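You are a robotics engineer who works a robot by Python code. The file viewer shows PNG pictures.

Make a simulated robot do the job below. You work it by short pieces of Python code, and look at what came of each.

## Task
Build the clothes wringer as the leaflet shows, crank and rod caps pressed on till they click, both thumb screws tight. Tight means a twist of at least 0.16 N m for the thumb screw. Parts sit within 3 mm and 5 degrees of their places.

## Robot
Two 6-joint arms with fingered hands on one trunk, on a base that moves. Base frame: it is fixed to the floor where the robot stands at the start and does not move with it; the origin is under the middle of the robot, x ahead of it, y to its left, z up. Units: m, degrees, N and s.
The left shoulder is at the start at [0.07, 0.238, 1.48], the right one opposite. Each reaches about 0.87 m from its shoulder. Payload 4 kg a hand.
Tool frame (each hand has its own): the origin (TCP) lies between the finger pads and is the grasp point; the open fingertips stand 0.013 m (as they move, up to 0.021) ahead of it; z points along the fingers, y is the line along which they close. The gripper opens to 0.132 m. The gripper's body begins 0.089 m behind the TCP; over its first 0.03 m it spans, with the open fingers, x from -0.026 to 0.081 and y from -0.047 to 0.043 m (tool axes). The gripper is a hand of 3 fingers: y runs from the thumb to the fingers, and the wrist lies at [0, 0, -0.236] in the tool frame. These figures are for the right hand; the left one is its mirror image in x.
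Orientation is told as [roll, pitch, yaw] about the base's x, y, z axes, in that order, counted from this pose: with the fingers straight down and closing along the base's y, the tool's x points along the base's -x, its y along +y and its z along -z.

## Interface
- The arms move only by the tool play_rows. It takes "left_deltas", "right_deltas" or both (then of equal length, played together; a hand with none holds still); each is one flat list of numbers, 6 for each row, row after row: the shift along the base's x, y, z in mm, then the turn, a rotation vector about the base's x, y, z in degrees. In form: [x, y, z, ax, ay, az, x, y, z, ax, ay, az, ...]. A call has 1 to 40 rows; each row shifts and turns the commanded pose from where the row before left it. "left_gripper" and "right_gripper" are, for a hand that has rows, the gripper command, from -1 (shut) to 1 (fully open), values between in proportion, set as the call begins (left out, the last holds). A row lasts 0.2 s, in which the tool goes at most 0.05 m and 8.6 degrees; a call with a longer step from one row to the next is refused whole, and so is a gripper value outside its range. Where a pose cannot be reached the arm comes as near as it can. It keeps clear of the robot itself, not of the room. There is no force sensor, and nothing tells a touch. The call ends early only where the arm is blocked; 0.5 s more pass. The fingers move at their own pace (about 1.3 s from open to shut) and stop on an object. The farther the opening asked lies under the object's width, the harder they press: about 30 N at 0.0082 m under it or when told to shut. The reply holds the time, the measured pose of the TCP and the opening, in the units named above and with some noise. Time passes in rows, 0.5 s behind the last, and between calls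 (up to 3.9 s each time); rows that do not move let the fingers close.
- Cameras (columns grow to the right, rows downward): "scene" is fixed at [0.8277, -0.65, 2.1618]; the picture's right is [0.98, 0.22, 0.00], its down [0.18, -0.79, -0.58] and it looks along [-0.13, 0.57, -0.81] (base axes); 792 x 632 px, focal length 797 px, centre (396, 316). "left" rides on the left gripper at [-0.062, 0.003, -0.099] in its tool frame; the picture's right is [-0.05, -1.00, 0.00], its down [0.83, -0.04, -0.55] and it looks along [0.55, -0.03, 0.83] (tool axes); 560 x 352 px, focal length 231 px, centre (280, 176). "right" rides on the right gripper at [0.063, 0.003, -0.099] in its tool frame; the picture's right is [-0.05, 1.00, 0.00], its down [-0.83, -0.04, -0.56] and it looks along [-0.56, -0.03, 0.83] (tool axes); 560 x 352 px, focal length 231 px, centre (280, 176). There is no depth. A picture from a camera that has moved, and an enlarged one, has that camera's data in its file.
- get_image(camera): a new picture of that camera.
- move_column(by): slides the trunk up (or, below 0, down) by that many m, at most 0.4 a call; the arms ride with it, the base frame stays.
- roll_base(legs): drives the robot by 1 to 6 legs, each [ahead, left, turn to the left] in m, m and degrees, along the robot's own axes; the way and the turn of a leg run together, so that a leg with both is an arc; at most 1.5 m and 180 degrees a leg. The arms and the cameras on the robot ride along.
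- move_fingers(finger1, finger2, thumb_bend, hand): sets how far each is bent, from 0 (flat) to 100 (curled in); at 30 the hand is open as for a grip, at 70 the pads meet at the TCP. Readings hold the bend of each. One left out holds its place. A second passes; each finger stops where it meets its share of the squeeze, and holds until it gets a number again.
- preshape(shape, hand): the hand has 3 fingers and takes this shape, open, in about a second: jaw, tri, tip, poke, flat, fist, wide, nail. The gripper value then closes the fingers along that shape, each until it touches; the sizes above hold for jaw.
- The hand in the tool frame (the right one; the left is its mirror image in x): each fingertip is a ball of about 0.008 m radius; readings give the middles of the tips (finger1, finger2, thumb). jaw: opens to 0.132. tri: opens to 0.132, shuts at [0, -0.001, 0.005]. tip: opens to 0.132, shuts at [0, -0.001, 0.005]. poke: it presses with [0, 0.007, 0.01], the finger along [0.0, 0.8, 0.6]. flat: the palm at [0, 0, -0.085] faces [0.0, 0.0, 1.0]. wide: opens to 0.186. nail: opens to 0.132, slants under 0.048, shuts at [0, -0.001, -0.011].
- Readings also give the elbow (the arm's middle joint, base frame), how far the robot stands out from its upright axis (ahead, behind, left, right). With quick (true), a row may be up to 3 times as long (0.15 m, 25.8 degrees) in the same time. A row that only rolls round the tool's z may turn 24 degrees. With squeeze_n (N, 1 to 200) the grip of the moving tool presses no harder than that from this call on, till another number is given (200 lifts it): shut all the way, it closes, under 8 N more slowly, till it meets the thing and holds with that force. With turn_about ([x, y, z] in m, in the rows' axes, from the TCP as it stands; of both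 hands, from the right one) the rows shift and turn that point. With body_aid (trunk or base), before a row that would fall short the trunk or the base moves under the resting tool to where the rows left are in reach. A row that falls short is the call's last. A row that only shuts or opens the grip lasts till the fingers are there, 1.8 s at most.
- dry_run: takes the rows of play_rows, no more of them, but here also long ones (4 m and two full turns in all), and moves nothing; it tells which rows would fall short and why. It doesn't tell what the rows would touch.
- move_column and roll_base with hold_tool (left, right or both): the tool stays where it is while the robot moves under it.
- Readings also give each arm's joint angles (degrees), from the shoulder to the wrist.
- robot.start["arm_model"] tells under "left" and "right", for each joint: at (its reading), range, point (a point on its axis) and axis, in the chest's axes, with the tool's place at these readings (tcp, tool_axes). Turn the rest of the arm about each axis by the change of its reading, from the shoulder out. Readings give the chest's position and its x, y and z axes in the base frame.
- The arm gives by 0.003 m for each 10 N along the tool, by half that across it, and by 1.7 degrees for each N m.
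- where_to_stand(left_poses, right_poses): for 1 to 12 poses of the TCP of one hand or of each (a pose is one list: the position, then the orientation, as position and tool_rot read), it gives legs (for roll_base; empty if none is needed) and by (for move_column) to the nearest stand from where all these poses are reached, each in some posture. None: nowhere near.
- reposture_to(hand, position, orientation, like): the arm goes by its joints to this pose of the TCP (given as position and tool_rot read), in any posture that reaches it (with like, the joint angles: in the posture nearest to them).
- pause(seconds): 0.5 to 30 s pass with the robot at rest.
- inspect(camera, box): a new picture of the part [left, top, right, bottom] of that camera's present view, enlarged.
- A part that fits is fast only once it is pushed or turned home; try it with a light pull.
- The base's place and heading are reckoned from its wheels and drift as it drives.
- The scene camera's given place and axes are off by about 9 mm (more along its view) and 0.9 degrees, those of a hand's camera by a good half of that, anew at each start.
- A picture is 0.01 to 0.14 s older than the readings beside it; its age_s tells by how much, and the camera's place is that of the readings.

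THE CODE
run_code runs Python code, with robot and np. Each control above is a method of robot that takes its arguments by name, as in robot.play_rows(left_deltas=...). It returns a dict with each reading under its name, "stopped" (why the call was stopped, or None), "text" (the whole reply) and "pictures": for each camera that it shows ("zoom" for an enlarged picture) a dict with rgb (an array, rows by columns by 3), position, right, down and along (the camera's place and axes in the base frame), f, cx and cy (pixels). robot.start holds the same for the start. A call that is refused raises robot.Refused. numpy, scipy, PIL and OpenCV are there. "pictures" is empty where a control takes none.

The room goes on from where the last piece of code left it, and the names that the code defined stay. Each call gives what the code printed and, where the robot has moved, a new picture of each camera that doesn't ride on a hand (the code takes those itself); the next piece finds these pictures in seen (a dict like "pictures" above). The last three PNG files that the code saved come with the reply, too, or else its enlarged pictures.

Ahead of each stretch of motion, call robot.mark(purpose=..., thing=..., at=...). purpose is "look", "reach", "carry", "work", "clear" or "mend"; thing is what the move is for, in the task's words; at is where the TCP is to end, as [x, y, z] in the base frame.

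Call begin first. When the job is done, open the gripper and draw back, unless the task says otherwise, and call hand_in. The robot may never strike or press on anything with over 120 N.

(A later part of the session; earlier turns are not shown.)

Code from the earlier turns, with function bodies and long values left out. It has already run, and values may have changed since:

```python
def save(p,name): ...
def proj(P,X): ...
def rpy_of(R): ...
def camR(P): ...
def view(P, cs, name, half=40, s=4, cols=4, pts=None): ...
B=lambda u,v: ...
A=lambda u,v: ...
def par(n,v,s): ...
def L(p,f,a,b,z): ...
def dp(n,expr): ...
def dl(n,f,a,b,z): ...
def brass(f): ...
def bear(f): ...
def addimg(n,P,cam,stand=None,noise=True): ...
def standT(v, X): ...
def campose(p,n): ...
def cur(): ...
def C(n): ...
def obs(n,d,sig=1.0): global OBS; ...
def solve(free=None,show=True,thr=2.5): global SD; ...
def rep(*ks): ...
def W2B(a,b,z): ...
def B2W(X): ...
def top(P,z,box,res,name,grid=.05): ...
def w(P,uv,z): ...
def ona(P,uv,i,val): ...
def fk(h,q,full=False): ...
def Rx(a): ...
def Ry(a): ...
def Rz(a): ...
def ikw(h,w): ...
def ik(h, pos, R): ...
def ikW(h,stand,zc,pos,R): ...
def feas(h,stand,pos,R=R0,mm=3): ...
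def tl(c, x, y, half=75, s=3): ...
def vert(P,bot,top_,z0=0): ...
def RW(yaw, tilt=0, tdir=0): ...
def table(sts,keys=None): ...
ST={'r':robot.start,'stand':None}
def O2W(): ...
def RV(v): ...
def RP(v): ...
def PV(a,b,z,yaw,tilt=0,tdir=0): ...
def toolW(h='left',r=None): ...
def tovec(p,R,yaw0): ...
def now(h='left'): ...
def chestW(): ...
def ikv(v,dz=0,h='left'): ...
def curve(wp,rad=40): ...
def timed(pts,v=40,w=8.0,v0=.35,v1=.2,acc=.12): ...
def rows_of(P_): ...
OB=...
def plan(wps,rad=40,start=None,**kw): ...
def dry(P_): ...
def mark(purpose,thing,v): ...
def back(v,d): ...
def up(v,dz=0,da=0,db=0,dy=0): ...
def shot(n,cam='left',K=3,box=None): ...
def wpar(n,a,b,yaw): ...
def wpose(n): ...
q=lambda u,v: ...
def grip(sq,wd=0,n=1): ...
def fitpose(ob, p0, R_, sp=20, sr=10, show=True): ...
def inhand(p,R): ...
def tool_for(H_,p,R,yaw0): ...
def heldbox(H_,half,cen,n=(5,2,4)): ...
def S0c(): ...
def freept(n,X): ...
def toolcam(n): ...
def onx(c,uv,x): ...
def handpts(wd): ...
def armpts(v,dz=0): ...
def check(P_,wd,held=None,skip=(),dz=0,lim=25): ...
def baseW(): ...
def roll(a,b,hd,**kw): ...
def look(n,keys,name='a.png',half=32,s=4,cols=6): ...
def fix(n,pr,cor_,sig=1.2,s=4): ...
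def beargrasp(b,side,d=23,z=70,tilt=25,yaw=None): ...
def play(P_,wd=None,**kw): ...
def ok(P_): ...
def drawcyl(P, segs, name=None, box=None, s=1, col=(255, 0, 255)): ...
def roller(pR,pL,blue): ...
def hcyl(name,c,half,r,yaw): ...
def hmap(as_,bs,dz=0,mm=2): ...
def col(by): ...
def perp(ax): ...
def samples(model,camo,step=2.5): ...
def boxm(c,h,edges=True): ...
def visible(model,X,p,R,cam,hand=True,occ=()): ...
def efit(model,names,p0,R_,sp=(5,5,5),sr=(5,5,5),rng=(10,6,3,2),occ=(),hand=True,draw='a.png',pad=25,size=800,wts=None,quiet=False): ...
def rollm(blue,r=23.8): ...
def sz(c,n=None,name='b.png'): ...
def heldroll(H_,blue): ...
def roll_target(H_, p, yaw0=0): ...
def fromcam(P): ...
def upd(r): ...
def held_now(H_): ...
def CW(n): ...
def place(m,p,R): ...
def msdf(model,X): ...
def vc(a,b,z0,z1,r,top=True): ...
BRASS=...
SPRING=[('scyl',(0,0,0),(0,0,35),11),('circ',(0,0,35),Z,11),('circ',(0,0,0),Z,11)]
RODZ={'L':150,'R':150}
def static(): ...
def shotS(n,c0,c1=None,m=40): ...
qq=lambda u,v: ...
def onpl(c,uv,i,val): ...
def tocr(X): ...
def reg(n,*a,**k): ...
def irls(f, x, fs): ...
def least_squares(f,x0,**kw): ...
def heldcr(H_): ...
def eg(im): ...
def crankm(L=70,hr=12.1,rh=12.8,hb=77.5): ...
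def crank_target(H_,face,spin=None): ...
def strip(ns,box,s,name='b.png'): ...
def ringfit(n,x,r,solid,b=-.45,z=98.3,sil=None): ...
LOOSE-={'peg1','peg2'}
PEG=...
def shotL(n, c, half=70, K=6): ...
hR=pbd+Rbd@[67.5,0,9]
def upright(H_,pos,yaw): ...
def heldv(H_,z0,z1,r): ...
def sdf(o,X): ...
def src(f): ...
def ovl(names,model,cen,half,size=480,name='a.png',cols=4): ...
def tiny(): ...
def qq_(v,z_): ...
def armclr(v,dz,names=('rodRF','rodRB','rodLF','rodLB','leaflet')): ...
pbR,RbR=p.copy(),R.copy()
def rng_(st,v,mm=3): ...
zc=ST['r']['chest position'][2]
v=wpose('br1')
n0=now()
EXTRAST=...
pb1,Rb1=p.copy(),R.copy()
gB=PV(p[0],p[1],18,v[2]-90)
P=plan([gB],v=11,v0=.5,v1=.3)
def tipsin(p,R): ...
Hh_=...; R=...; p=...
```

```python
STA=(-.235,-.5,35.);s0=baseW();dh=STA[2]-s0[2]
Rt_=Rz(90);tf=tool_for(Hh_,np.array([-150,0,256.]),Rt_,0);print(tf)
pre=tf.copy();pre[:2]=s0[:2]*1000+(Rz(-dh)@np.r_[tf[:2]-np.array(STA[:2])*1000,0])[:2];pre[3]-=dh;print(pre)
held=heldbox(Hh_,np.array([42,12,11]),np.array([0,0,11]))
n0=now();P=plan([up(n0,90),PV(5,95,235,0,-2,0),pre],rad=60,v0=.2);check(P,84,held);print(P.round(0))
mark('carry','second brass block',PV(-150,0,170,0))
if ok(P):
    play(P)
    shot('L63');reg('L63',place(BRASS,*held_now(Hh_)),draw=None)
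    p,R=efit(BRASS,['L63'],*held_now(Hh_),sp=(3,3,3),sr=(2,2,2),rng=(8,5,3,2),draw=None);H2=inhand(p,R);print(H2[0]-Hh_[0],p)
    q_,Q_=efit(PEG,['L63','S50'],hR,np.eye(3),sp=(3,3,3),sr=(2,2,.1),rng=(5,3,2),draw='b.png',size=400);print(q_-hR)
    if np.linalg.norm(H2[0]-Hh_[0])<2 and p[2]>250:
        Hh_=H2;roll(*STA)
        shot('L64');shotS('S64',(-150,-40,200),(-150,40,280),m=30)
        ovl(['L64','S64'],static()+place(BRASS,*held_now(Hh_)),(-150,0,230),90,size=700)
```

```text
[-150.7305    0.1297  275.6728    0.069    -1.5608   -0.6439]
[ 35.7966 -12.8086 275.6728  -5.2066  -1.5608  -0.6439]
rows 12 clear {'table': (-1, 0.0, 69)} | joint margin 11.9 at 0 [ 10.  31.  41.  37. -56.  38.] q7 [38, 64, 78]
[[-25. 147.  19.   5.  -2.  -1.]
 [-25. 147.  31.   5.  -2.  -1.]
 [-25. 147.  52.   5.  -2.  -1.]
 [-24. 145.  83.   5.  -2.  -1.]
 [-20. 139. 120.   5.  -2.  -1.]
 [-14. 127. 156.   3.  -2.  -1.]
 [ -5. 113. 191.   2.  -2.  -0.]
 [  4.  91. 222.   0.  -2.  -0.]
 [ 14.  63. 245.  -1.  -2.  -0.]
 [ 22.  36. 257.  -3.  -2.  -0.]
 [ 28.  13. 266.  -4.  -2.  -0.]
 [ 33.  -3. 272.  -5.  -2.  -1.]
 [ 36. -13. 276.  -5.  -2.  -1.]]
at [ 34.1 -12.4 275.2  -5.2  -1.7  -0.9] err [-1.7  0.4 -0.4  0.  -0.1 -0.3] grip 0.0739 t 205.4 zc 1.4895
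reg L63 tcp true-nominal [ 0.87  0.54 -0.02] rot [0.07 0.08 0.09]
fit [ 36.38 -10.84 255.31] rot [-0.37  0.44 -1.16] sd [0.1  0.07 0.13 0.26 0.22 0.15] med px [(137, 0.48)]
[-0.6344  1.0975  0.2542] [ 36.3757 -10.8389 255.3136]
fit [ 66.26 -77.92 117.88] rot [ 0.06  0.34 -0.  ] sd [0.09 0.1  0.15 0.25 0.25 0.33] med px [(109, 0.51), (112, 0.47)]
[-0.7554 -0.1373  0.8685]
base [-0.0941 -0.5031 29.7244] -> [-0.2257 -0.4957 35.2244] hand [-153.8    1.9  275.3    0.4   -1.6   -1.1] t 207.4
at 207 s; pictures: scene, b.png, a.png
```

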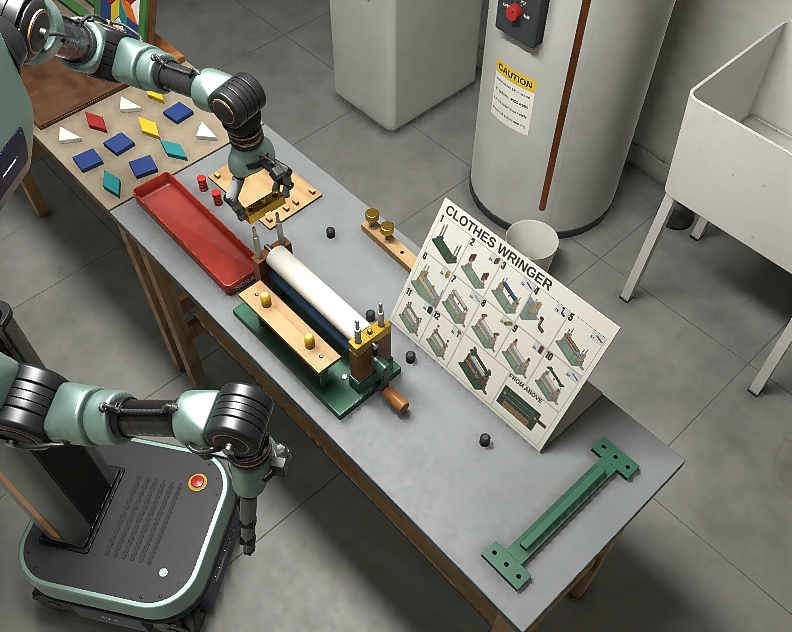

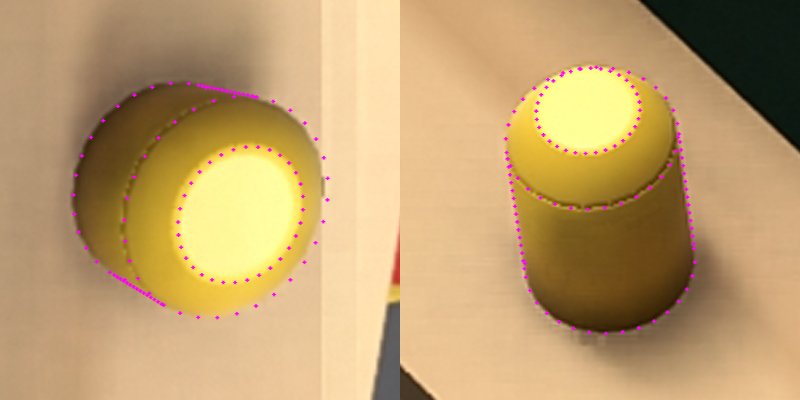

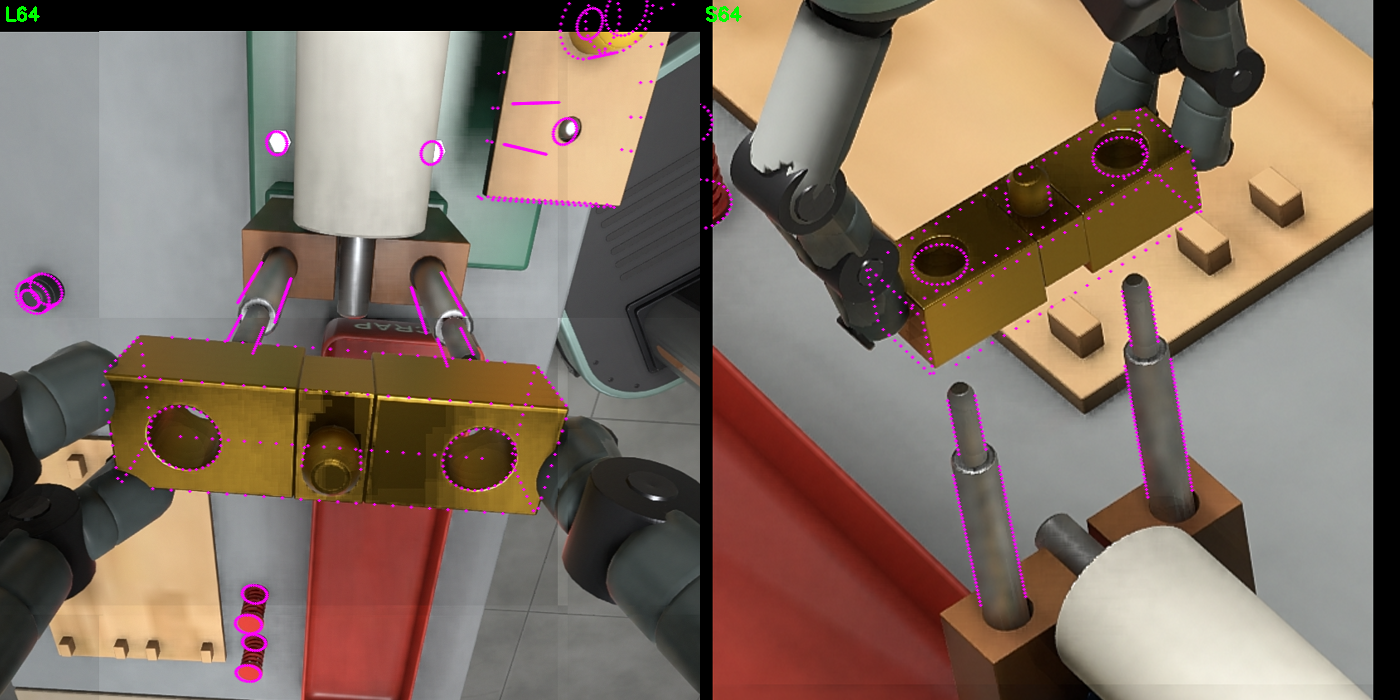

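```python
reg('L64',place(BRASS,*held_now(Hh_)),draw=None)
p,R=efit(BRASS,['L64','S64'],*held_now(Hh_),sp=(3,3,3),sr=(2,2,2),rng=(8,5,3,2),draw=None);print(p,R[:,2],p+28*R[:,0],p-28*R[:,0],inhand(p,R)[0]-Hh_[0])
Hh_=inhand(p,R)
t1=tool_for(Hh_,np.array([-150,0,244.]),Rt_,0);t2=tool_for(Hh_,np.array([-150,0,213.5]),Rt_,0)
P=plan([t1,t2],v=7,v0=.6,v1=.4,rad=3);print(P.round(1));check(P,80)
if ok(P):
    play(P)
    shot('L65');shotS('S65',(-150,-40,170),(-150,40,240),m=25)
    reg('L65',place(BRASS,*held_now(Hh_)),draw=None)
    p,R=efit(BRASS,['L65','S65'],*held_now(Hh_),sp=(3,3,3),sr=(2,2,2),rng=(8,5,3,2),size=500);print(p,R[:,2],p+28*R[:,0],p-28*R[:,0],inhand(p,R)[0]-Hh_[0])
```

```text
reg L64 tcp true-nominal [-0.77  1.29  0.14] rot [ 0.07  0.02 -0.04]
fit [-153.04    4.59  256.09] rot [ 0.67  0.16 -0.26] sd [0.09 0.07 0.13 0.24 0.21 0.13] med px [(134, 0.45), (109, 1.47)]
[-153.039     4.592   256.0914] [ 0.0094 -0.0138  0.9999] [-152.4795   32.5838  256.472 ] [-153.5985  -23.3998  255.7109] [-0.1994  0.2106 -0.504 ]
[[-154.6    3.2  275.5    0.3   -1.6   -1.2]
 [-153.6    1.7  271.1    0.7   -1.8   -0.9]
 [-152.2   -0.4  265.5    1.3   -2.    -0.6]
 [-151.7   -1.1  259.     1.5   -2.1   -0.4]
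 [-151.7   -1.1  252.3    1.5   -2.1   -0.4]
 [-151.7   -1.1  245.9    1.5   -2.1   -0.4]
 [-151.7   -1.1  240.4    1.5   -2.1   -0.4]
 [-151.7   -1.1  236.1    1.5   -2.1   -0.4]
 [-151.7   -1.1  232.9    1.5   -2.1   -0.4]]
rows 8 clear {'rodLF': (6, 5.3, 24), 'rodLB': (6, 5.7, 12)} | joint margin 18.1 at 0 [-14.  46. 122.  44. -97.  78.] q7 [78, 75, 72]
at [-148.2   -2.3  233.1    1.5   -2.    -0.3] err [ 3.5 -1.2  0.2  0.   0.1  0.1] grip 0.0739 t 209.3 zc 1.4907
reg L65 tcp true-nominal [-2.19  0.9   0.03] rot [0.07 0.06 0.  ]
fit [-148.93   -0.48  213.09] rot [-0.68 -0.06  0.21] sd [0.09 0.07 0.1  0.2  0.21 0.12] med px [(137, 0.45), (139, 0.48)]
[-148.9256   -0.4825  213.0924] [0.0015 0.0126 0.9999] [-149.047    27.515   212.7408] [-148.8042  -28.48    213.444 ] [ 0.2267 -0.161   0.6709]
at 209 s; pictures: scene, a.png
```

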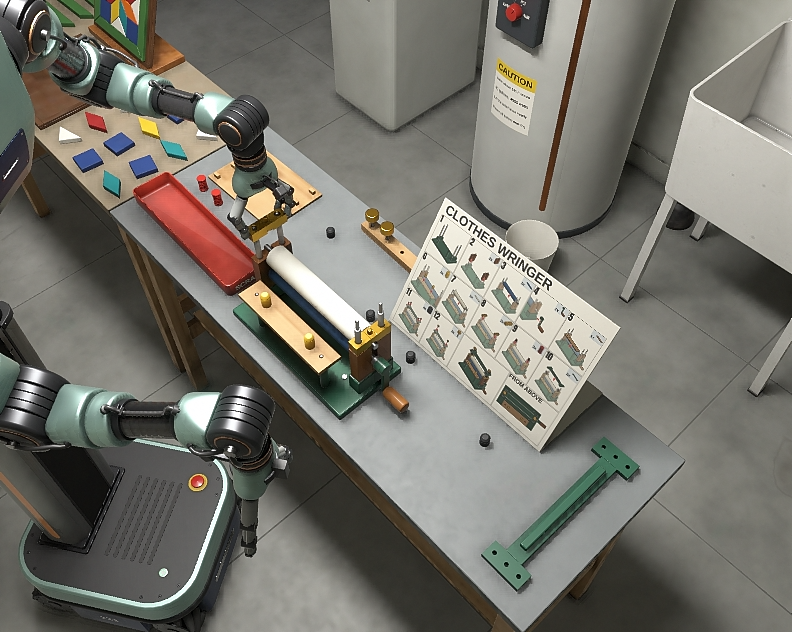

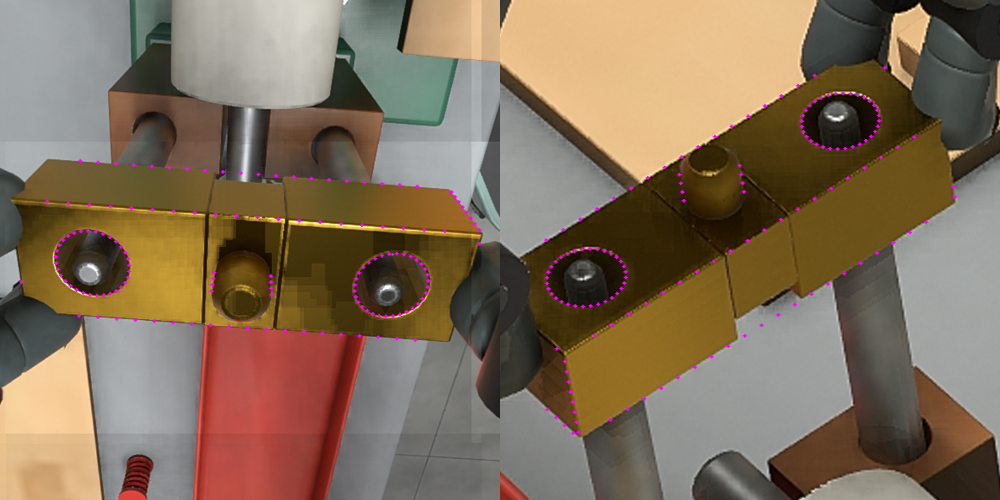

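```python
Hh_=inhand(p,R)
t1=tool_for(Hh_,np.array([-149.8,0,212.2]),Rt_,0);t2=tool_for(Hh_,np.array([-149.8,0,203.5]),Rt_,0)
P=np.vstack([now(),np.linspace(t1,t2,4)]);
if ok(P):
    play(P)
    shot('L66');reg('L66',place(BRASS,*held_now(Hh_)),draw=None)
    p,R=efit(BRASS,['L66'],*held_now(Hh_),sp=(3,3,3),sr=(2,2,2),rng=(8,5,3,2),size=400);print(p,R[:,2],p+28*R[:,0],p-28*R[:,0],inhand(p,R)[0]-Hh_[0])
    if p[2]<206.5 and abs(R[2,2])>.999:
        Hh_=inhand(p,R);t3=tool_for(Hh_,np.array([-150,0,148.8]),Rt_,0)
        P=plan([t3],v=11,v0=.6,v1=.2);print(P[:,2].round(1))
        if ok(P):
            play(P)
            shot('L67');shotS('S67',(-150,-40,140),(-150,40,200),m=25);reg('L67',place(BRASS,*held_now(Hh_)),draw=None)
            p,R=efit(BRASS,['L67','S67'],*held_now(Hh_),sp=(3,3,3),sr=(2,2,2),rng=(8,5,3,2),size=600);print(p,R[:,2],p+28*R[:,0],p-28*R[:,0],inhand(p,R)[0]-Hh_[0])
```

```text
at [-149.3   -1.2  223.6    1.1   -2.    -1.1] err [ 2.  -0.   0.  -0.1  0.  -0. ] grip 0.0739 t 210.6 zc 1.4907
reg L66 tcp true-nominal [-1.96  0.45  0.04] rot [ 0.07  0.04 -0.05]
fit [-149.92    0.46  203.45] rot [ 0.14  0.33 -0.08] sd [0.12 0.09 0.15 0.29 0.24 0.16] med px [(131, 0.4)]
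[-149.922     0.4648  203.4529] [ 0.0069 -0.0044  1.    ] [-149.7968   28.4642  203.5748] [-150.0472  -27.5347  203.3311] [0.1566 0.0362 0.118 ]
[223.6 216.7 207.8 198.1 189.2 181.8 176.  171.7 169. ]
at [-151.4   -1.4  168.7    1.2   -2.4   -0.8] err [ 0.1 -0.2 -0.3 -0.2 -0.   0.2] grip 0.0739 t 212.6 zc 1.4907
reg L67 tcp true-nominal [ 0.12  0.34 -0.04] rot [ 0.06  0.09 -0.01]
fit [-149.31    0.24  149.04] rot [ 0.35 -0.85 -0.03] sd [0.11 0.09 0.14 0.28 0.25 0.14] med px [(103, 0.5), (100, 1.0)]
[-149.3079    0.2429  149.0441] [-0.0141 -0.0045  0.9999] [-149.2001   28.2424  149.1717] [-149.4157  -27.7566  148.9164] [-0.4975  0.1172 -0.5486]
at 213 s; pictures: scene, a.png
```

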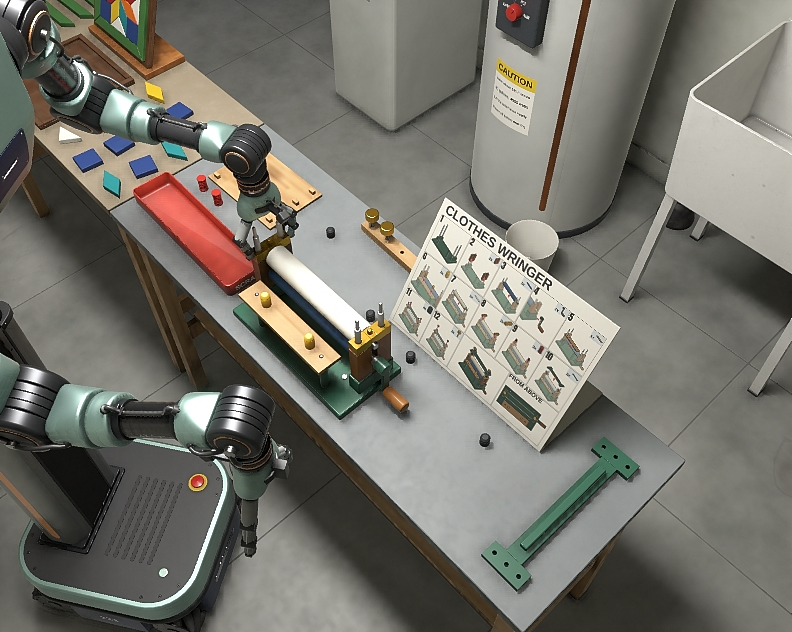

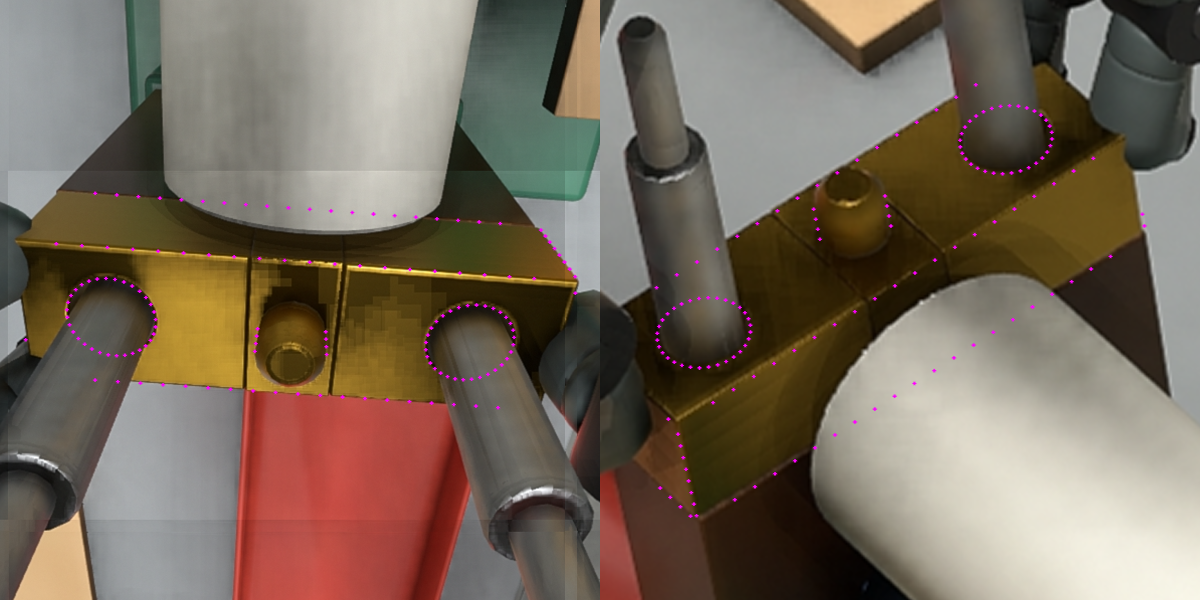

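```python
pbL,RbL=p.copy(),R.copy()
r=robot.inspect(camera='scene',box=[505,280,610,365]);save(r['pictures']['zoom'],'a.png')
r=robot.inspect(camera='scene',box=[180,165,240,213]);save(r['pictures']['zoom'],'b.png')
print(SPRING)
```

```text
[('scyl', (0, 0, 0), (0, 0, 35), 11), ('circ', (0, 0, 35), (0, 0, 1), 11), ('circ', (0, 0, 0), (0, 0, 1), 11)]
at 213 s; pictures: a.png, b.png
```

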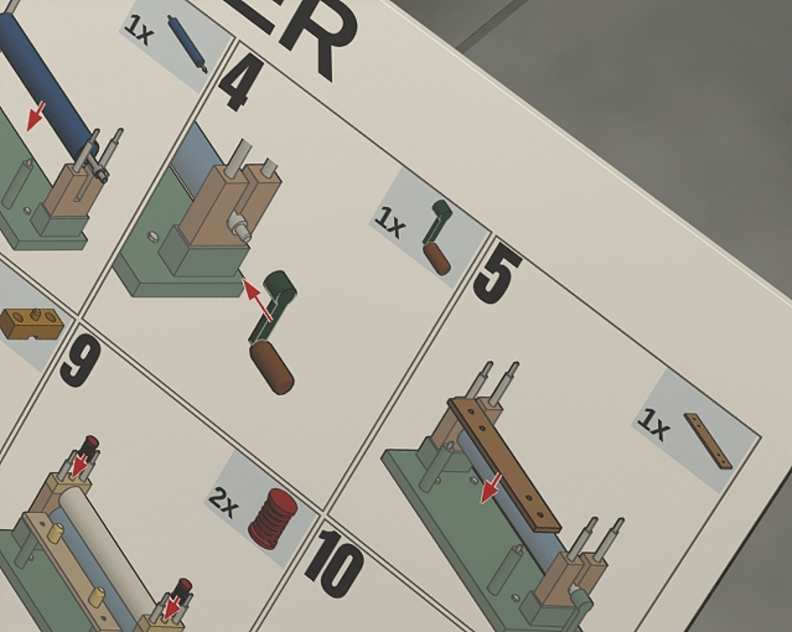

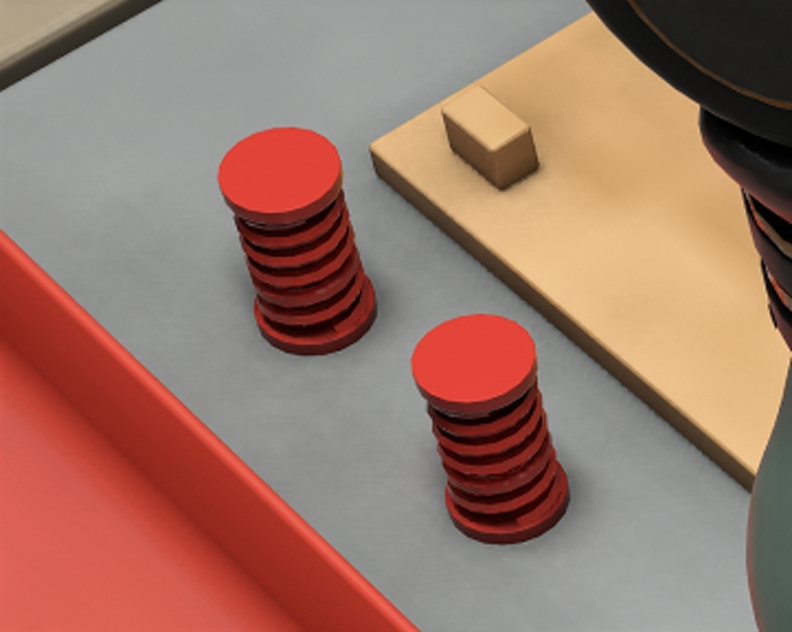

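```python
zc=ST['r']['chest position'][2]
OB['brL']=((-150,0,160.5),(42,12,11),90);OB['pinL']=('c',-150,0,5.3,171,181.2);RODZ['L']=172
hmap([-531,-466,-400,-330,-260,-200,-150,-75,0,75,150],[130,66,30,0,-40],0)
s2=cur()['sp2']*1000;gS=PV(s2[0],s2[1],26,-90);print(qq_(gS,zc),qq_(up(gS,45),zc))
tiny()
```

```text
-531    -466    -400    -330    -260    -200    -150     -75       0      75     150
  130   25-140   0-140   0-150   0-180   0-235   0-325   0-415  35-330  80-325 155-365 280-415
   66    0-100   0-115   0-130   0-160   0-215   0-290   0-415   0-300  25-290  90-320 185-380
   30    0- 85   0-100   0-125   0-155   0-210   0-285   0-415   0-285   0-275  60-300 145-355
    0    0- 75   0- 90   0-120   0-155   0-210   0-285   0-415   0-270   0-265  40-290 120-340
  -40    0- 60   0- 75   0-110   0-160   0-215   0-295   0-415   0-255   0-255  20-280  95-325
([-33.0, 47.0, 62.0, 67.0, -41.0, -66.0], 33) ([-45.0, 56.0, 75.0, 72.0, -38.0, -56.0], 21)
at 213 s; pictures: a.png
```

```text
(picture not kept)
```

```python
n0=now()
P=np.vstack([n0,plan([PV(-153,0,225,1,-2,0),PV(-205,15,235,-12),PV(-270,45,175,-35),PV(-345,62,125,-58),PV(-430,65,88,-82),up(gS,42)],start=n0,rad=35,v0=.3)]);print(P.round(0))
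check(P[2:7],94,skip=('brL',));check(P[6:],60);check(P[8:],38)
if ok(P):
    mark('clear','second brass block',P[6]);play(P[:7],wd=94)
    mark('reach','spring',gS);play(P[6:],wd=38)
    EXTRAST+=place(BRASS[:-3],pbL,RbL)
    shot('L68');shotS('S68',(-531,66,10),(-466,65,30),m=25)
    reg('L68',[],draw=None)
    p,R=efit(SPRING,['L68','S68'],[s2[0],s2[1],0],np.eye(3),sp=(3,3,.3),sr=(.2,.2,.1),rng=(8,5,3,2),size=500);print(p,now())
```

```text
[[-151.   -1.  169.    1.   -2.   -1.]
 [-151.   -1.  169.    1.   -2.   -1.]
 [-152.   -1.  184.    1.   -2.   -1.]
 [-155.    0.  209.    0.   -2.   -0.]
 [-177.    7.  229.   -5.   -1.   -0.]
 [-205.   16.  228.  -13.   -0.    0.]
 [-228.   26.  214.  -20.    0.    0.]
 [-250.   36.  194.  -28.    0.    0.]
 [-272.   44.  175.  -35.    0.    0.]
 [-297.   51.  157.  -43.    0.    0.]
 [-321.   57.  141.  -51.    0.    0.]
 [-347.   61.  125.  -58.    0.    0.]
 [-374.   63.  113.  -66.    0.    0.]
 [-400.   64.  101.  -73.    0.    0.]
 [-422.   65.   91.  -80.    0.    0.]
 [-442.   65.   81.  -84.    0.    0.]
 [-457.   65.   73.  -88.    0.    0.]
 [-467.   65.   68.  -90.    0.    0.]]
rows 4 clear {'bL': (23, 0.0, 24), 'rodLF': (7, 0.0, 33), 'rodLB': (6, 0.0, 19)} | joint margin 20.1 at 4 [-29.  60. 114.  51. -74.  56.] q7 [66, 68, 56]
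rows 11 clear {'sp1': (24, 11.0, 24)} | joint margin 17.5 at 3 [-38.  62. 102.  55. -59.  25.] q7 [56, -10, -56]
rows 9 clear {'sp2': (24, 9.0, 0)} | joint margin 17.5 at 1 [-38.  62. 102.  55. -59.  25.] q7 [35, -22, -56]
at [-226.2   25.9  214.7  -19.9   -0.2    0.2] err [ 2.   0.2  1.1  0.2 -0.2  0.2] grip 0.0953 t 215.1 zc 1.4907
at [-466.8   64.2   68.2  -89.6    0.1    0.3] err [-0.1 -0.7  0.2  0.4  0.1  0.3] grip 0.0374 t 217.8 zc 1.4907
reg L68 tcp true-nominal [-0.74 -0.3   1.06] rot [ 0.02 -0.02  0.05]
fit [-466.58   64.75    0.07] rot [-0.13 -0.21 -0.  ] sd [0.12 0.13 0.23 0.25 0.23 0.33] med px [(49, 0.26), (34, 0.5)]
[-466.5751   64.751     0.073 ] [-467.4866   63.8545   69.2925  -89.5384    0.0676    0.2945]
at 218 s; pictures: scene, a.png
```

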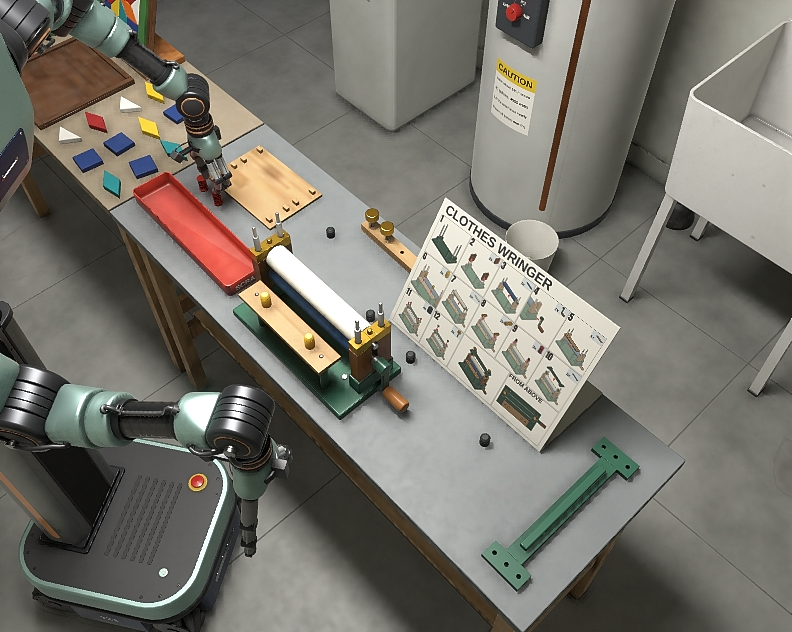

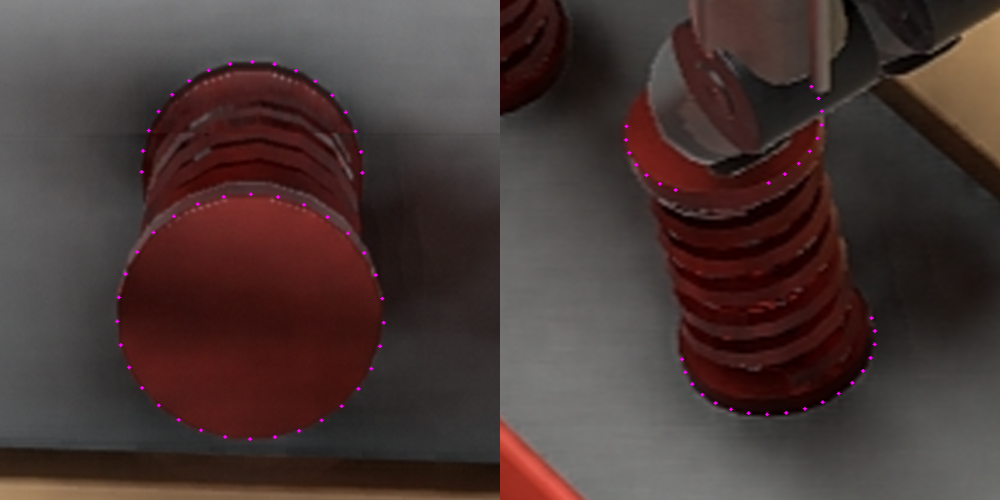

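```python
ps2=p.copy();gS=PV(p[0]-1,p[1],25,-90)
P=plan([gS],v=13,v0=.5,v1=.3)
if ok(P):
    play(P)
    shot('L69');reg('L69',[],draw=None)
    p,R=efit(SPRING,['L69'],ps2,np.eye(3),sp=(3,3,.3),sr=(.2,.2,.1),rng=(8,5,3,2),draw=None);T_=tipsin(p,R);print(T_,inhand(p,R)[0])
    if abs(inhand(p,R)[0][0])<2.5:
        grip(10);LOOSE.discard('sp2');OB.pop('sp2',None)
        shot('L70');shotS('S70',(-466,65,20),m=25);reg('L70',place(SPRING,p,R),draw=None)
        p,R=efit(SPRING,['L70','S70'],p,R,sp=(3,3,1),sr=(3,3,.1),rng=(8,5,3,2),size=500,pad=60);Hh_=inhand(p,R);print(Hh_[0],R[:,2],tipsin(p,R))
    else: tiny()
```

```text
at [-467.7   63.4   24.8  -90.    -0.2    0.1] err [-0.1 -1.4 -0.2  0.  -0.2  0.1] grip 0.0374 t 219.2 zc 1.4907
reg L69 tcp true-nominal [ 0.6  -0.37 -0.93] rot [ 0.   -0.01  0.  ]
fit [-466.61   64.82   -0.28] rot [-0.4  -0.07  0.  ] sd [0.11 0.18 0.3  0.23 0.22 0.33] med px [(48, 0.24)]
[[ 25.3 -14.4  18.9]
 [ 26.9   9.7  18.9]
 [-29.6  -1.3  19.6]] [ 1.8432  0.4148 24.1876]
grip 0.0105 [67.0, 66.0, 67.0] [[-0.0121, 0.0134, 0.0051], [0.0115, 0.0143, 0.005], [0.0011, -0.0133, 0.0039]] t 220.7 [-467.8   63.5   25.   -89.9   -0.2    0.1]
reg L70 tcp true-nominal [ 0.5  -0.32 -0.87] rot [-0. -0. -0.]
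fit [-465.57   64.43    0.05] rot [-0.78  0.76 -0.  ] sd [0.22 0.22 0.27 0.27 0.38 0.33] med px [(38, 0.2), (11, 0.49)]
[ 1.3177  1.6046 24.0849] [0.012  0.0207 0.9997] [[ 11.5 -13.8  18.9]
 [ 12.4   9.8  19.5]
 [-15.2  -0.6  19.9]]
at 221 s; pictures: scene, a.png
```

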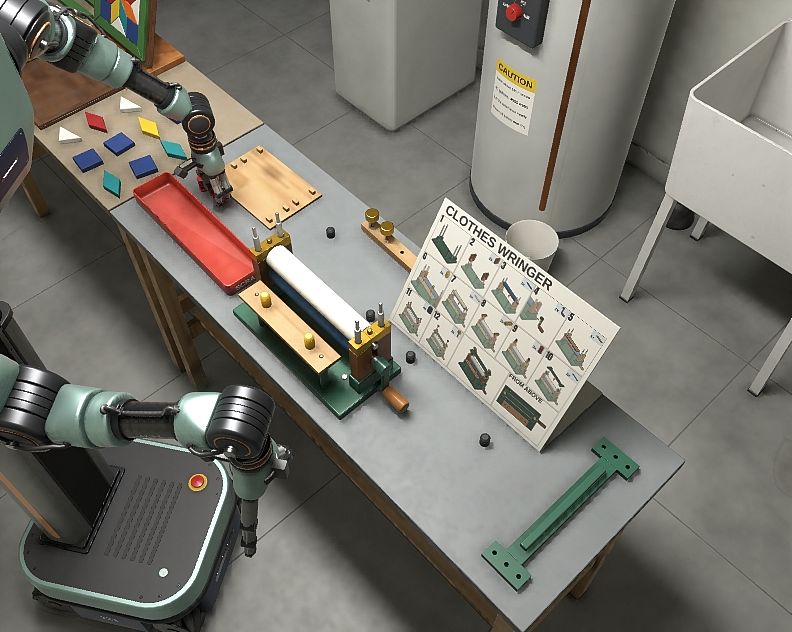

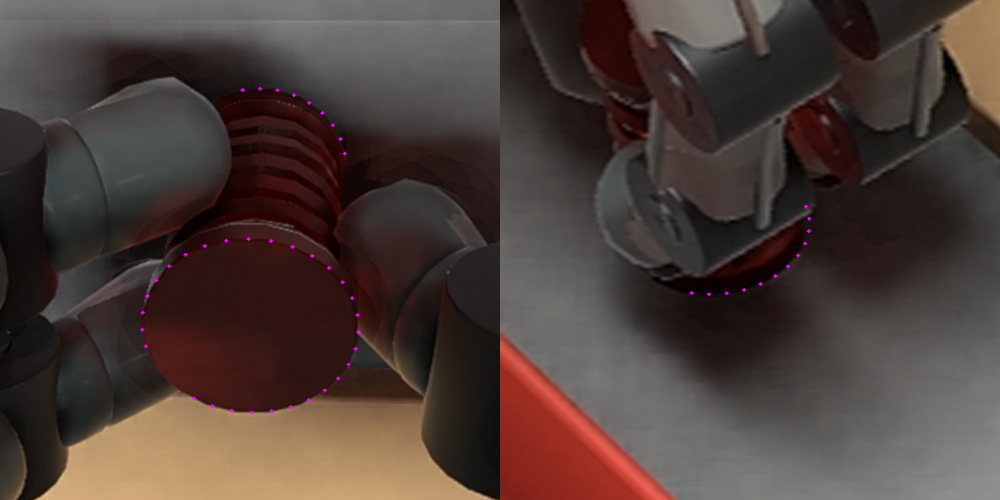

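```python
pinL=pbL+RbL@[0,0,21.8];pinR=pbR+RbR@[0,0,21.8];print(pinL,pinR)
pinL=np.array([-149.6,.2,171.2])
held=heldv(Hh_,0,35,11)
t1=upright(Hh_,pinL+[0,0,15],-90);print(t1);n0=now()
P=plan([up(n0,60),PV(-400,58,116,-90),PV(-330,42,148,-90),PV(-262,20,205,-90),PV(-212,4,262,-90),up(t1,62,da=-8),up(t1,35),t1],rad=25,v0=.2,v1=.2);print(P.round(0));check(P,14,held)
mark('carry','spring',up(t1,-15))
if ok(P):
    play(P)
    shot('L71');shotS('S71',(-150,-40,170),(-150,40,240),m=25)
    reg('L71',place(SPRING,*held_now(Hh_)),draw=None)
    p,R=efit(SPRING,['L71','S71'],*held_now(Hh_),sp=(3,3,3),sr=(3,3,.1),rng=(8,5,3,2),size=600,pad=100,occ=('rodLF','rodLB'));print(p,R[:,2],inhand(p,R)[0]-Hh_[0])
```

```text
[-149.6154    0.1447  170.8417] [148.9541  -0.2595 171.349 ]
[-151.5735   -1.5924  210.2268  -90.       -0.8786   -1.1306]
[[-467.   63.   24.  -90.   -0.    0.]
 [-467.   63.   36.  -90.   -0.    0.]
 [-467.   63.   57.  -90.   -0.    0.]
 [-459.   62.   84.  -90.   -0.    0.]
 [-427.   60.  103.  -90.   -0.    0.]
 [-393.   56.  119.  -90.   -0.    0.]
 [-359.   49.  135.  -90.    0.    0.]
 [-326.   41.  152.  -90.    0.    0.]
 [-297.   31.  175.  -90.    0.    0.]
 [-269.   22.  199.  -90.    0.    0.]
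 [-244.   14.  226.  -90.    0.    0.]
 [-218.    6.  253.  -90.   -0.   -0.]
 [-185.    1.  267.  -90.   -0.   -1.]
 [-157.   -2.  262.  -90.   -1.   -1.]
 [-152.   -2.  239.  -90.   -1.   -1.]
 [-152.   -2.  221.  -90.   -1.   -1.]
 [-152.   -2.  210.  -90.   -1.   -1.]]
rows 16 clear {'table': (-4, 0.0, 49), 'tray': (7, 0.3, 13), 'sp1': (18, 0.0, 27), 'rodLF': (4, 13.7, 12), 'rodLB': (7, 14.0, 0), 'pinL': (1, 16.0, 49), 'brL': (10, 16.0, 49), 'white': (17, 16.0, 49)} | joint margin 5.3 at 10 [-40.  75. 119.  57. -62.  -4.] q7 [-67, -12, -23]
at [-150.2   -1.4  208.9  -90.    -0.7   -0.8] err [ 1.4  0.2 -1.4  0.   0.2  0.4] grip 0.0104 t 224.5 zc 1.4908
reg L71 tcp true-nominal [-0.7   1.64  0.88] rot [0.04 0.03 0.03]
fit [-148.51    0.44  187.64] rot [-0.38 -0.69  0.  ] sd [0.43 0.5  0.29 0.64 0.74 0.33] med px [(29, 0.51), (15, 0.59)]
[-148.5055    0.4361  187.6359] [-0.0077  0.0123  0.9999] [-1.4387  0.5092 -1.9573]
at 224 s; pictures: scene, a.png
```

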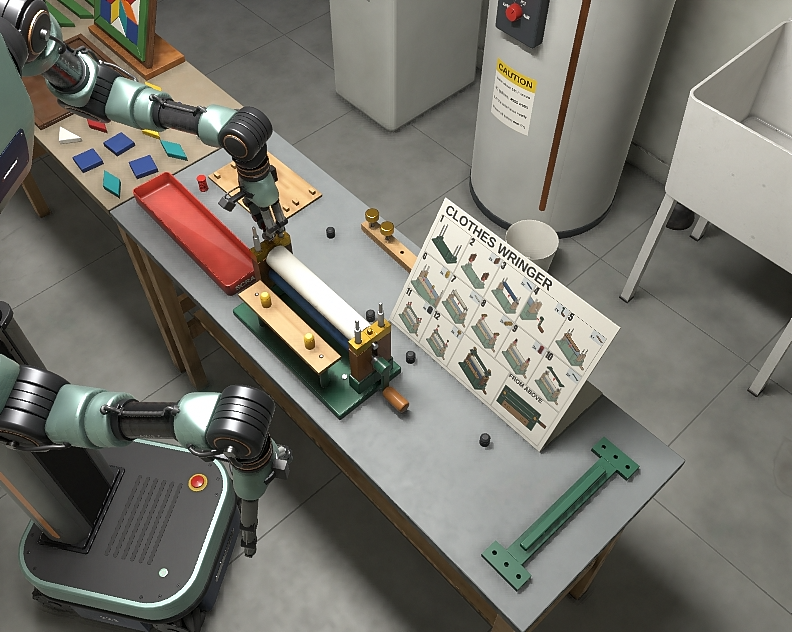

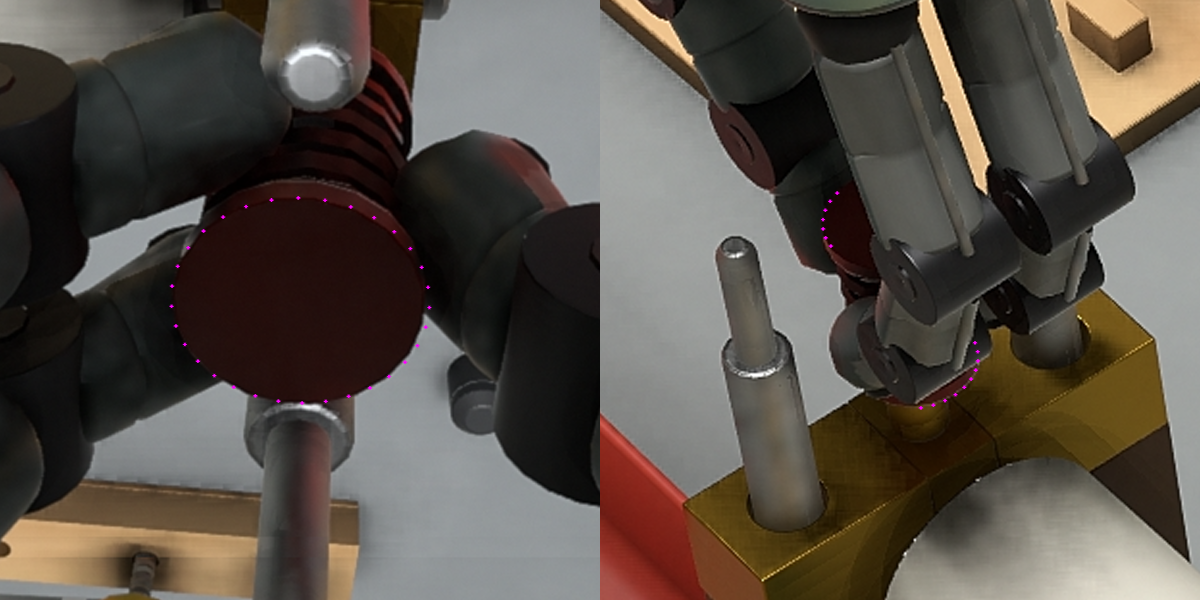

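```python
c=CW('L71');uv=proj(c,(p+[0,0,22])[None])[0].astype(int);print(uv)
strip(['L70','L71'],[uv[0]-170,uv[1]-170,uv[0]+170,uv[1]+170],2,'b.png')
p,R=efit(SPRING,['L71','S71'],*held_now(Hh_),sp=(3,3,.3),sr=(3,3,.1),rng=(5,3,2),size=500,pad=40);print(p,R[:,2],inhand(p,R)[0]-Hh_[0])
```

```text
[828 507]
fit [-148.73    1.19  187.15] rot [ 0.29 -0.17 -0.  ] sd [0.23 0.43 0.28 0.53 0.41 0.33] med px [(37, 0.62), (14, 1.35)]
[-148.728     1.193   187.1487] [0.0014 0.0006 1.    ] [-0.6886  0.282  -1.4619]
at 224 s; pictures: b.png, a.png
```

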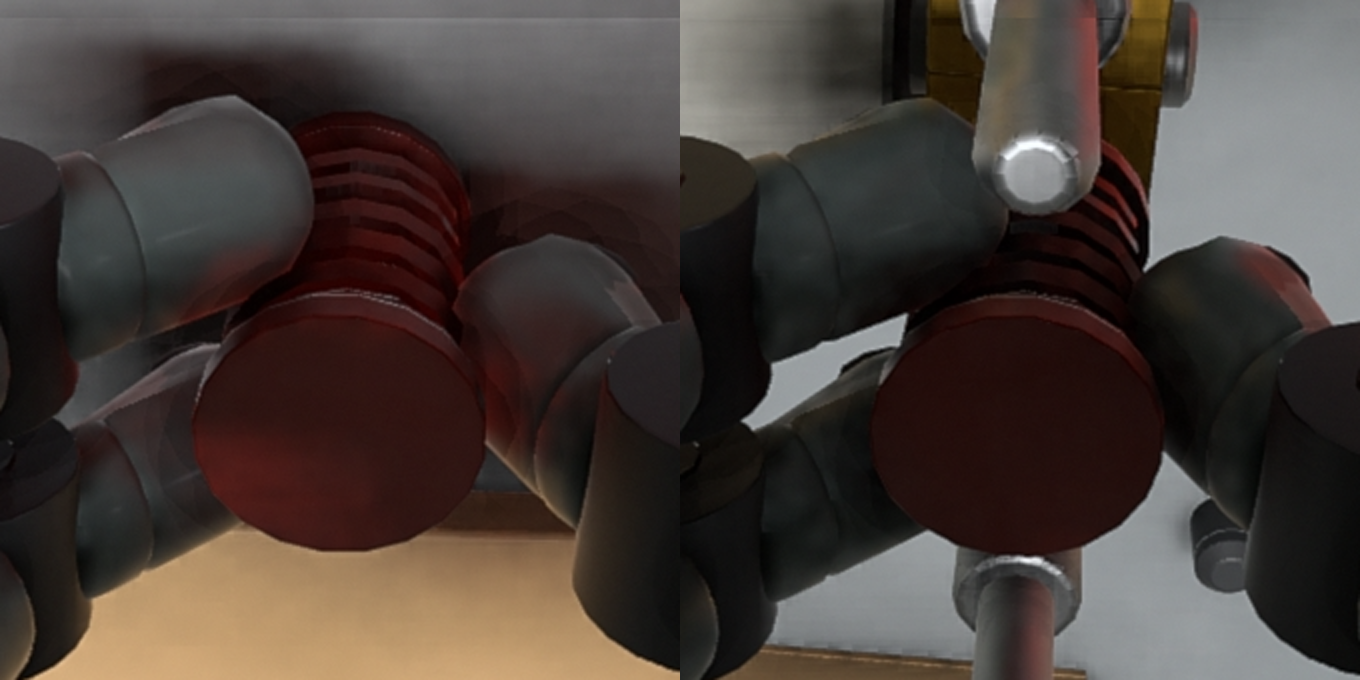

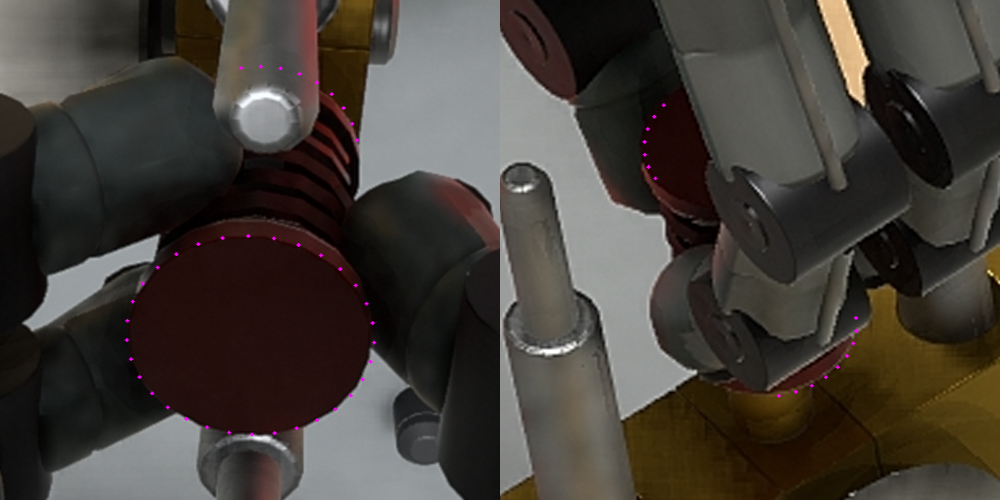

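```python
def seat(tag,first,last,model,tol=2.2,**kw):
    # first: shift to just engaged; last: further way down
    global p,R
    n0=now();t1=up(n0,-2.5,da=first[0],db=first[1]);t2=up(n0,first[2],da=first[0],db=first[1])
    P=np.vstack([n0,np.linspace(t1,t2,max(2,int(np.ceil((t1[2]-t2[2])/3.2))+1))])
    if not ok(P): return
    play(P);shot(tag+'a');reg(tag+'a',place(model,*held_now(Hh_)),draw=None)
    e=now()-t2;q_,Q_=efit(model,[tag+'a'],*held_now(Hh_),sp=(2,2,2),sr=(3,3,.1),rng=(6,3,2),draw=None,**kw);print('err',e.round(1),'inhand',(inhand(q_,Q_)[0]-Hh_[0]).round(1),held_now(Hh_)[0])
    return e
e=seat('L72',(-.7,-.9,-9.5),None,SPRING)
strip(['L71','L72a'],[uv[0]-170,uv[1]-170,uv[0]+170,uv[1]+170],1.5,'a.png')
```

```text
at [-150.3   -2.3  200.4  -90.    -0.7   -0.9] err [ 1.3 -1.7  0.1 -0.  -0.1 -0.1] grip 0.0104 t 225.5 zc 1.4908
reg L72a tcp true-nominal [-1.06  1.03  1.  ] rot [ 0.03 -0.05  0.02]
fit [-149.57    1.13  177.67] rot [1.28 0.64 0.  ] sd [0.45 0.86 0.6  0.81 0.75 0.33] med px [(34, 0.35)]
err [ 0.2 -0.6  1.1 -0.  -0.1 -0.1] inhand [ 0.7 -0.1 -0.3] [-149.4233    0.4041  177.345 ]
at 226 s; pictures: scene, a.png
```

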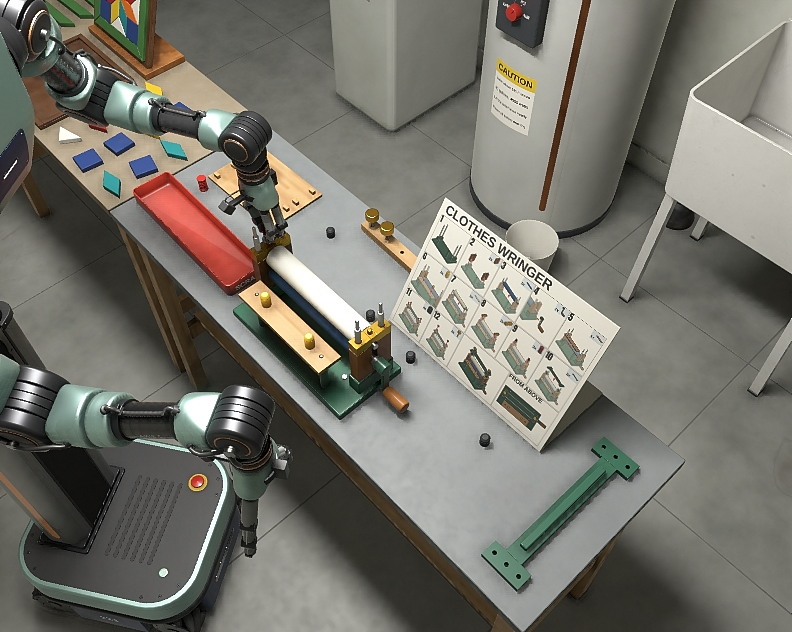

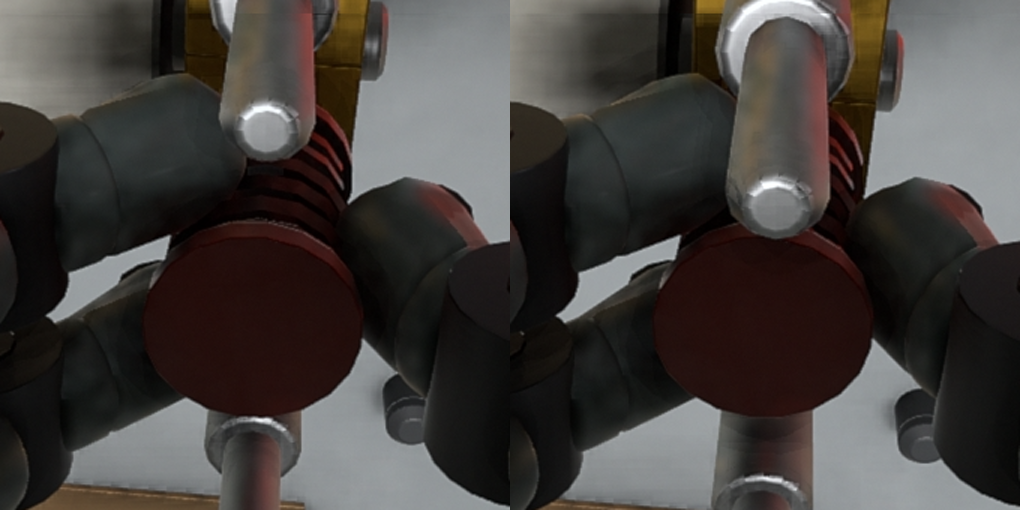

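```python
n0=now();P=np.vstack([n0,up(n0,-2.7),up(n0,-5.4),up(n0,-7.6)]);play(P)
shot('L73');reg('L73',place(SPRING,*held_now(Hh_)),draw=None);print(held_now(Hh_)[0])
strip(['L72a','L73'],[uv[0]-170,uv[1]-170,uv[0]+170,uv[1]+170],1.2,'a.png')
s1=cur()['sp1']*1000;gS=PV(s1[0]-1,s1[1],25,-90);n0=now()
OB['spL']=('c',-149.6,0,11,171,206.5)
P=np.vstack([n0,plan([up(n0,45),PV(-170,0,262,-90),PV(-215,4,258,-90),PV(-262,20,203,-90),PV(-330,42,148,-90),PV(-430,60,105,-90),up(gS,50,da=25),up(gS,42)],start=n0,rad=25,v0=.3)]);print(P.round(0))
check(P[1:],36);print(ok(P))
```

```text
at [-150.2   -2.5  195.7  -89.9   -0.9   -1. ] err [ 1.2 -1.2  1.9  0.  -0.1 -0.1] grip 0.0105 t 226.4 zc 1.4912
reg L73 tcp true-nominal [-0.63  0.38 -0.62] rot [0.01 0.08 0.01]
[-148.8714   -0.34    171.0522]
[[-151.   -2.  195.  -90.   -1.   -1.]
 [-151.   -2.  195.  -90.   -1.   -1.]
 [-151.   -2.  211.  -90.   -1.   -1.]
 [-153.   -2.  235.  -90.   -1.   -1.]
 [-173.    0.  259.  -90.   -0.   -0.]
 [-210.    4.  256.  -90.    0.    0.]
 [-238.   12.  232.  -90.    0.    0.]
 [-262.   20.  204.  -90.    0.    0.]
 [-290.   29.  180.  -90.    0.    0.]
 [-319.   38.  157.  -90.    0.    0.]
 [-351.   46.  139.  -90.    0.    0.]
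 [-386.   52.  124.  -90.    0.    0.]
 [-420.   58.  109.  -90.    0.    0.]
 [-454.   62.   96.  -90.    0.    0.]
 [-482.   65.   84.  -90.    0.    0.]
 [-504.   66.   76.  -90.    0.    0.]
 [-520.   67.   70.  -90.    0.    0.]
 [-530.   67.   67.  -90.    0.    0.]]
rows 16 clear {'rodLF': (7, 2.7, 12), 'rodLB': (7, 2.7, 0), 'white': (13, 0.0, 0), 'brL': (14, 0.0, 12), 'pinL': (14, 0.0, 24), 'spL': (7, 1.0, 0), 'sp1': (21, 15.7, 24)} | joint margin 5.7 at 5 [-39.  74. 119.  57. -64.  -4.] q7 [-24, -17, -74]
True
at 226 s; pictures: scene, a.png
```

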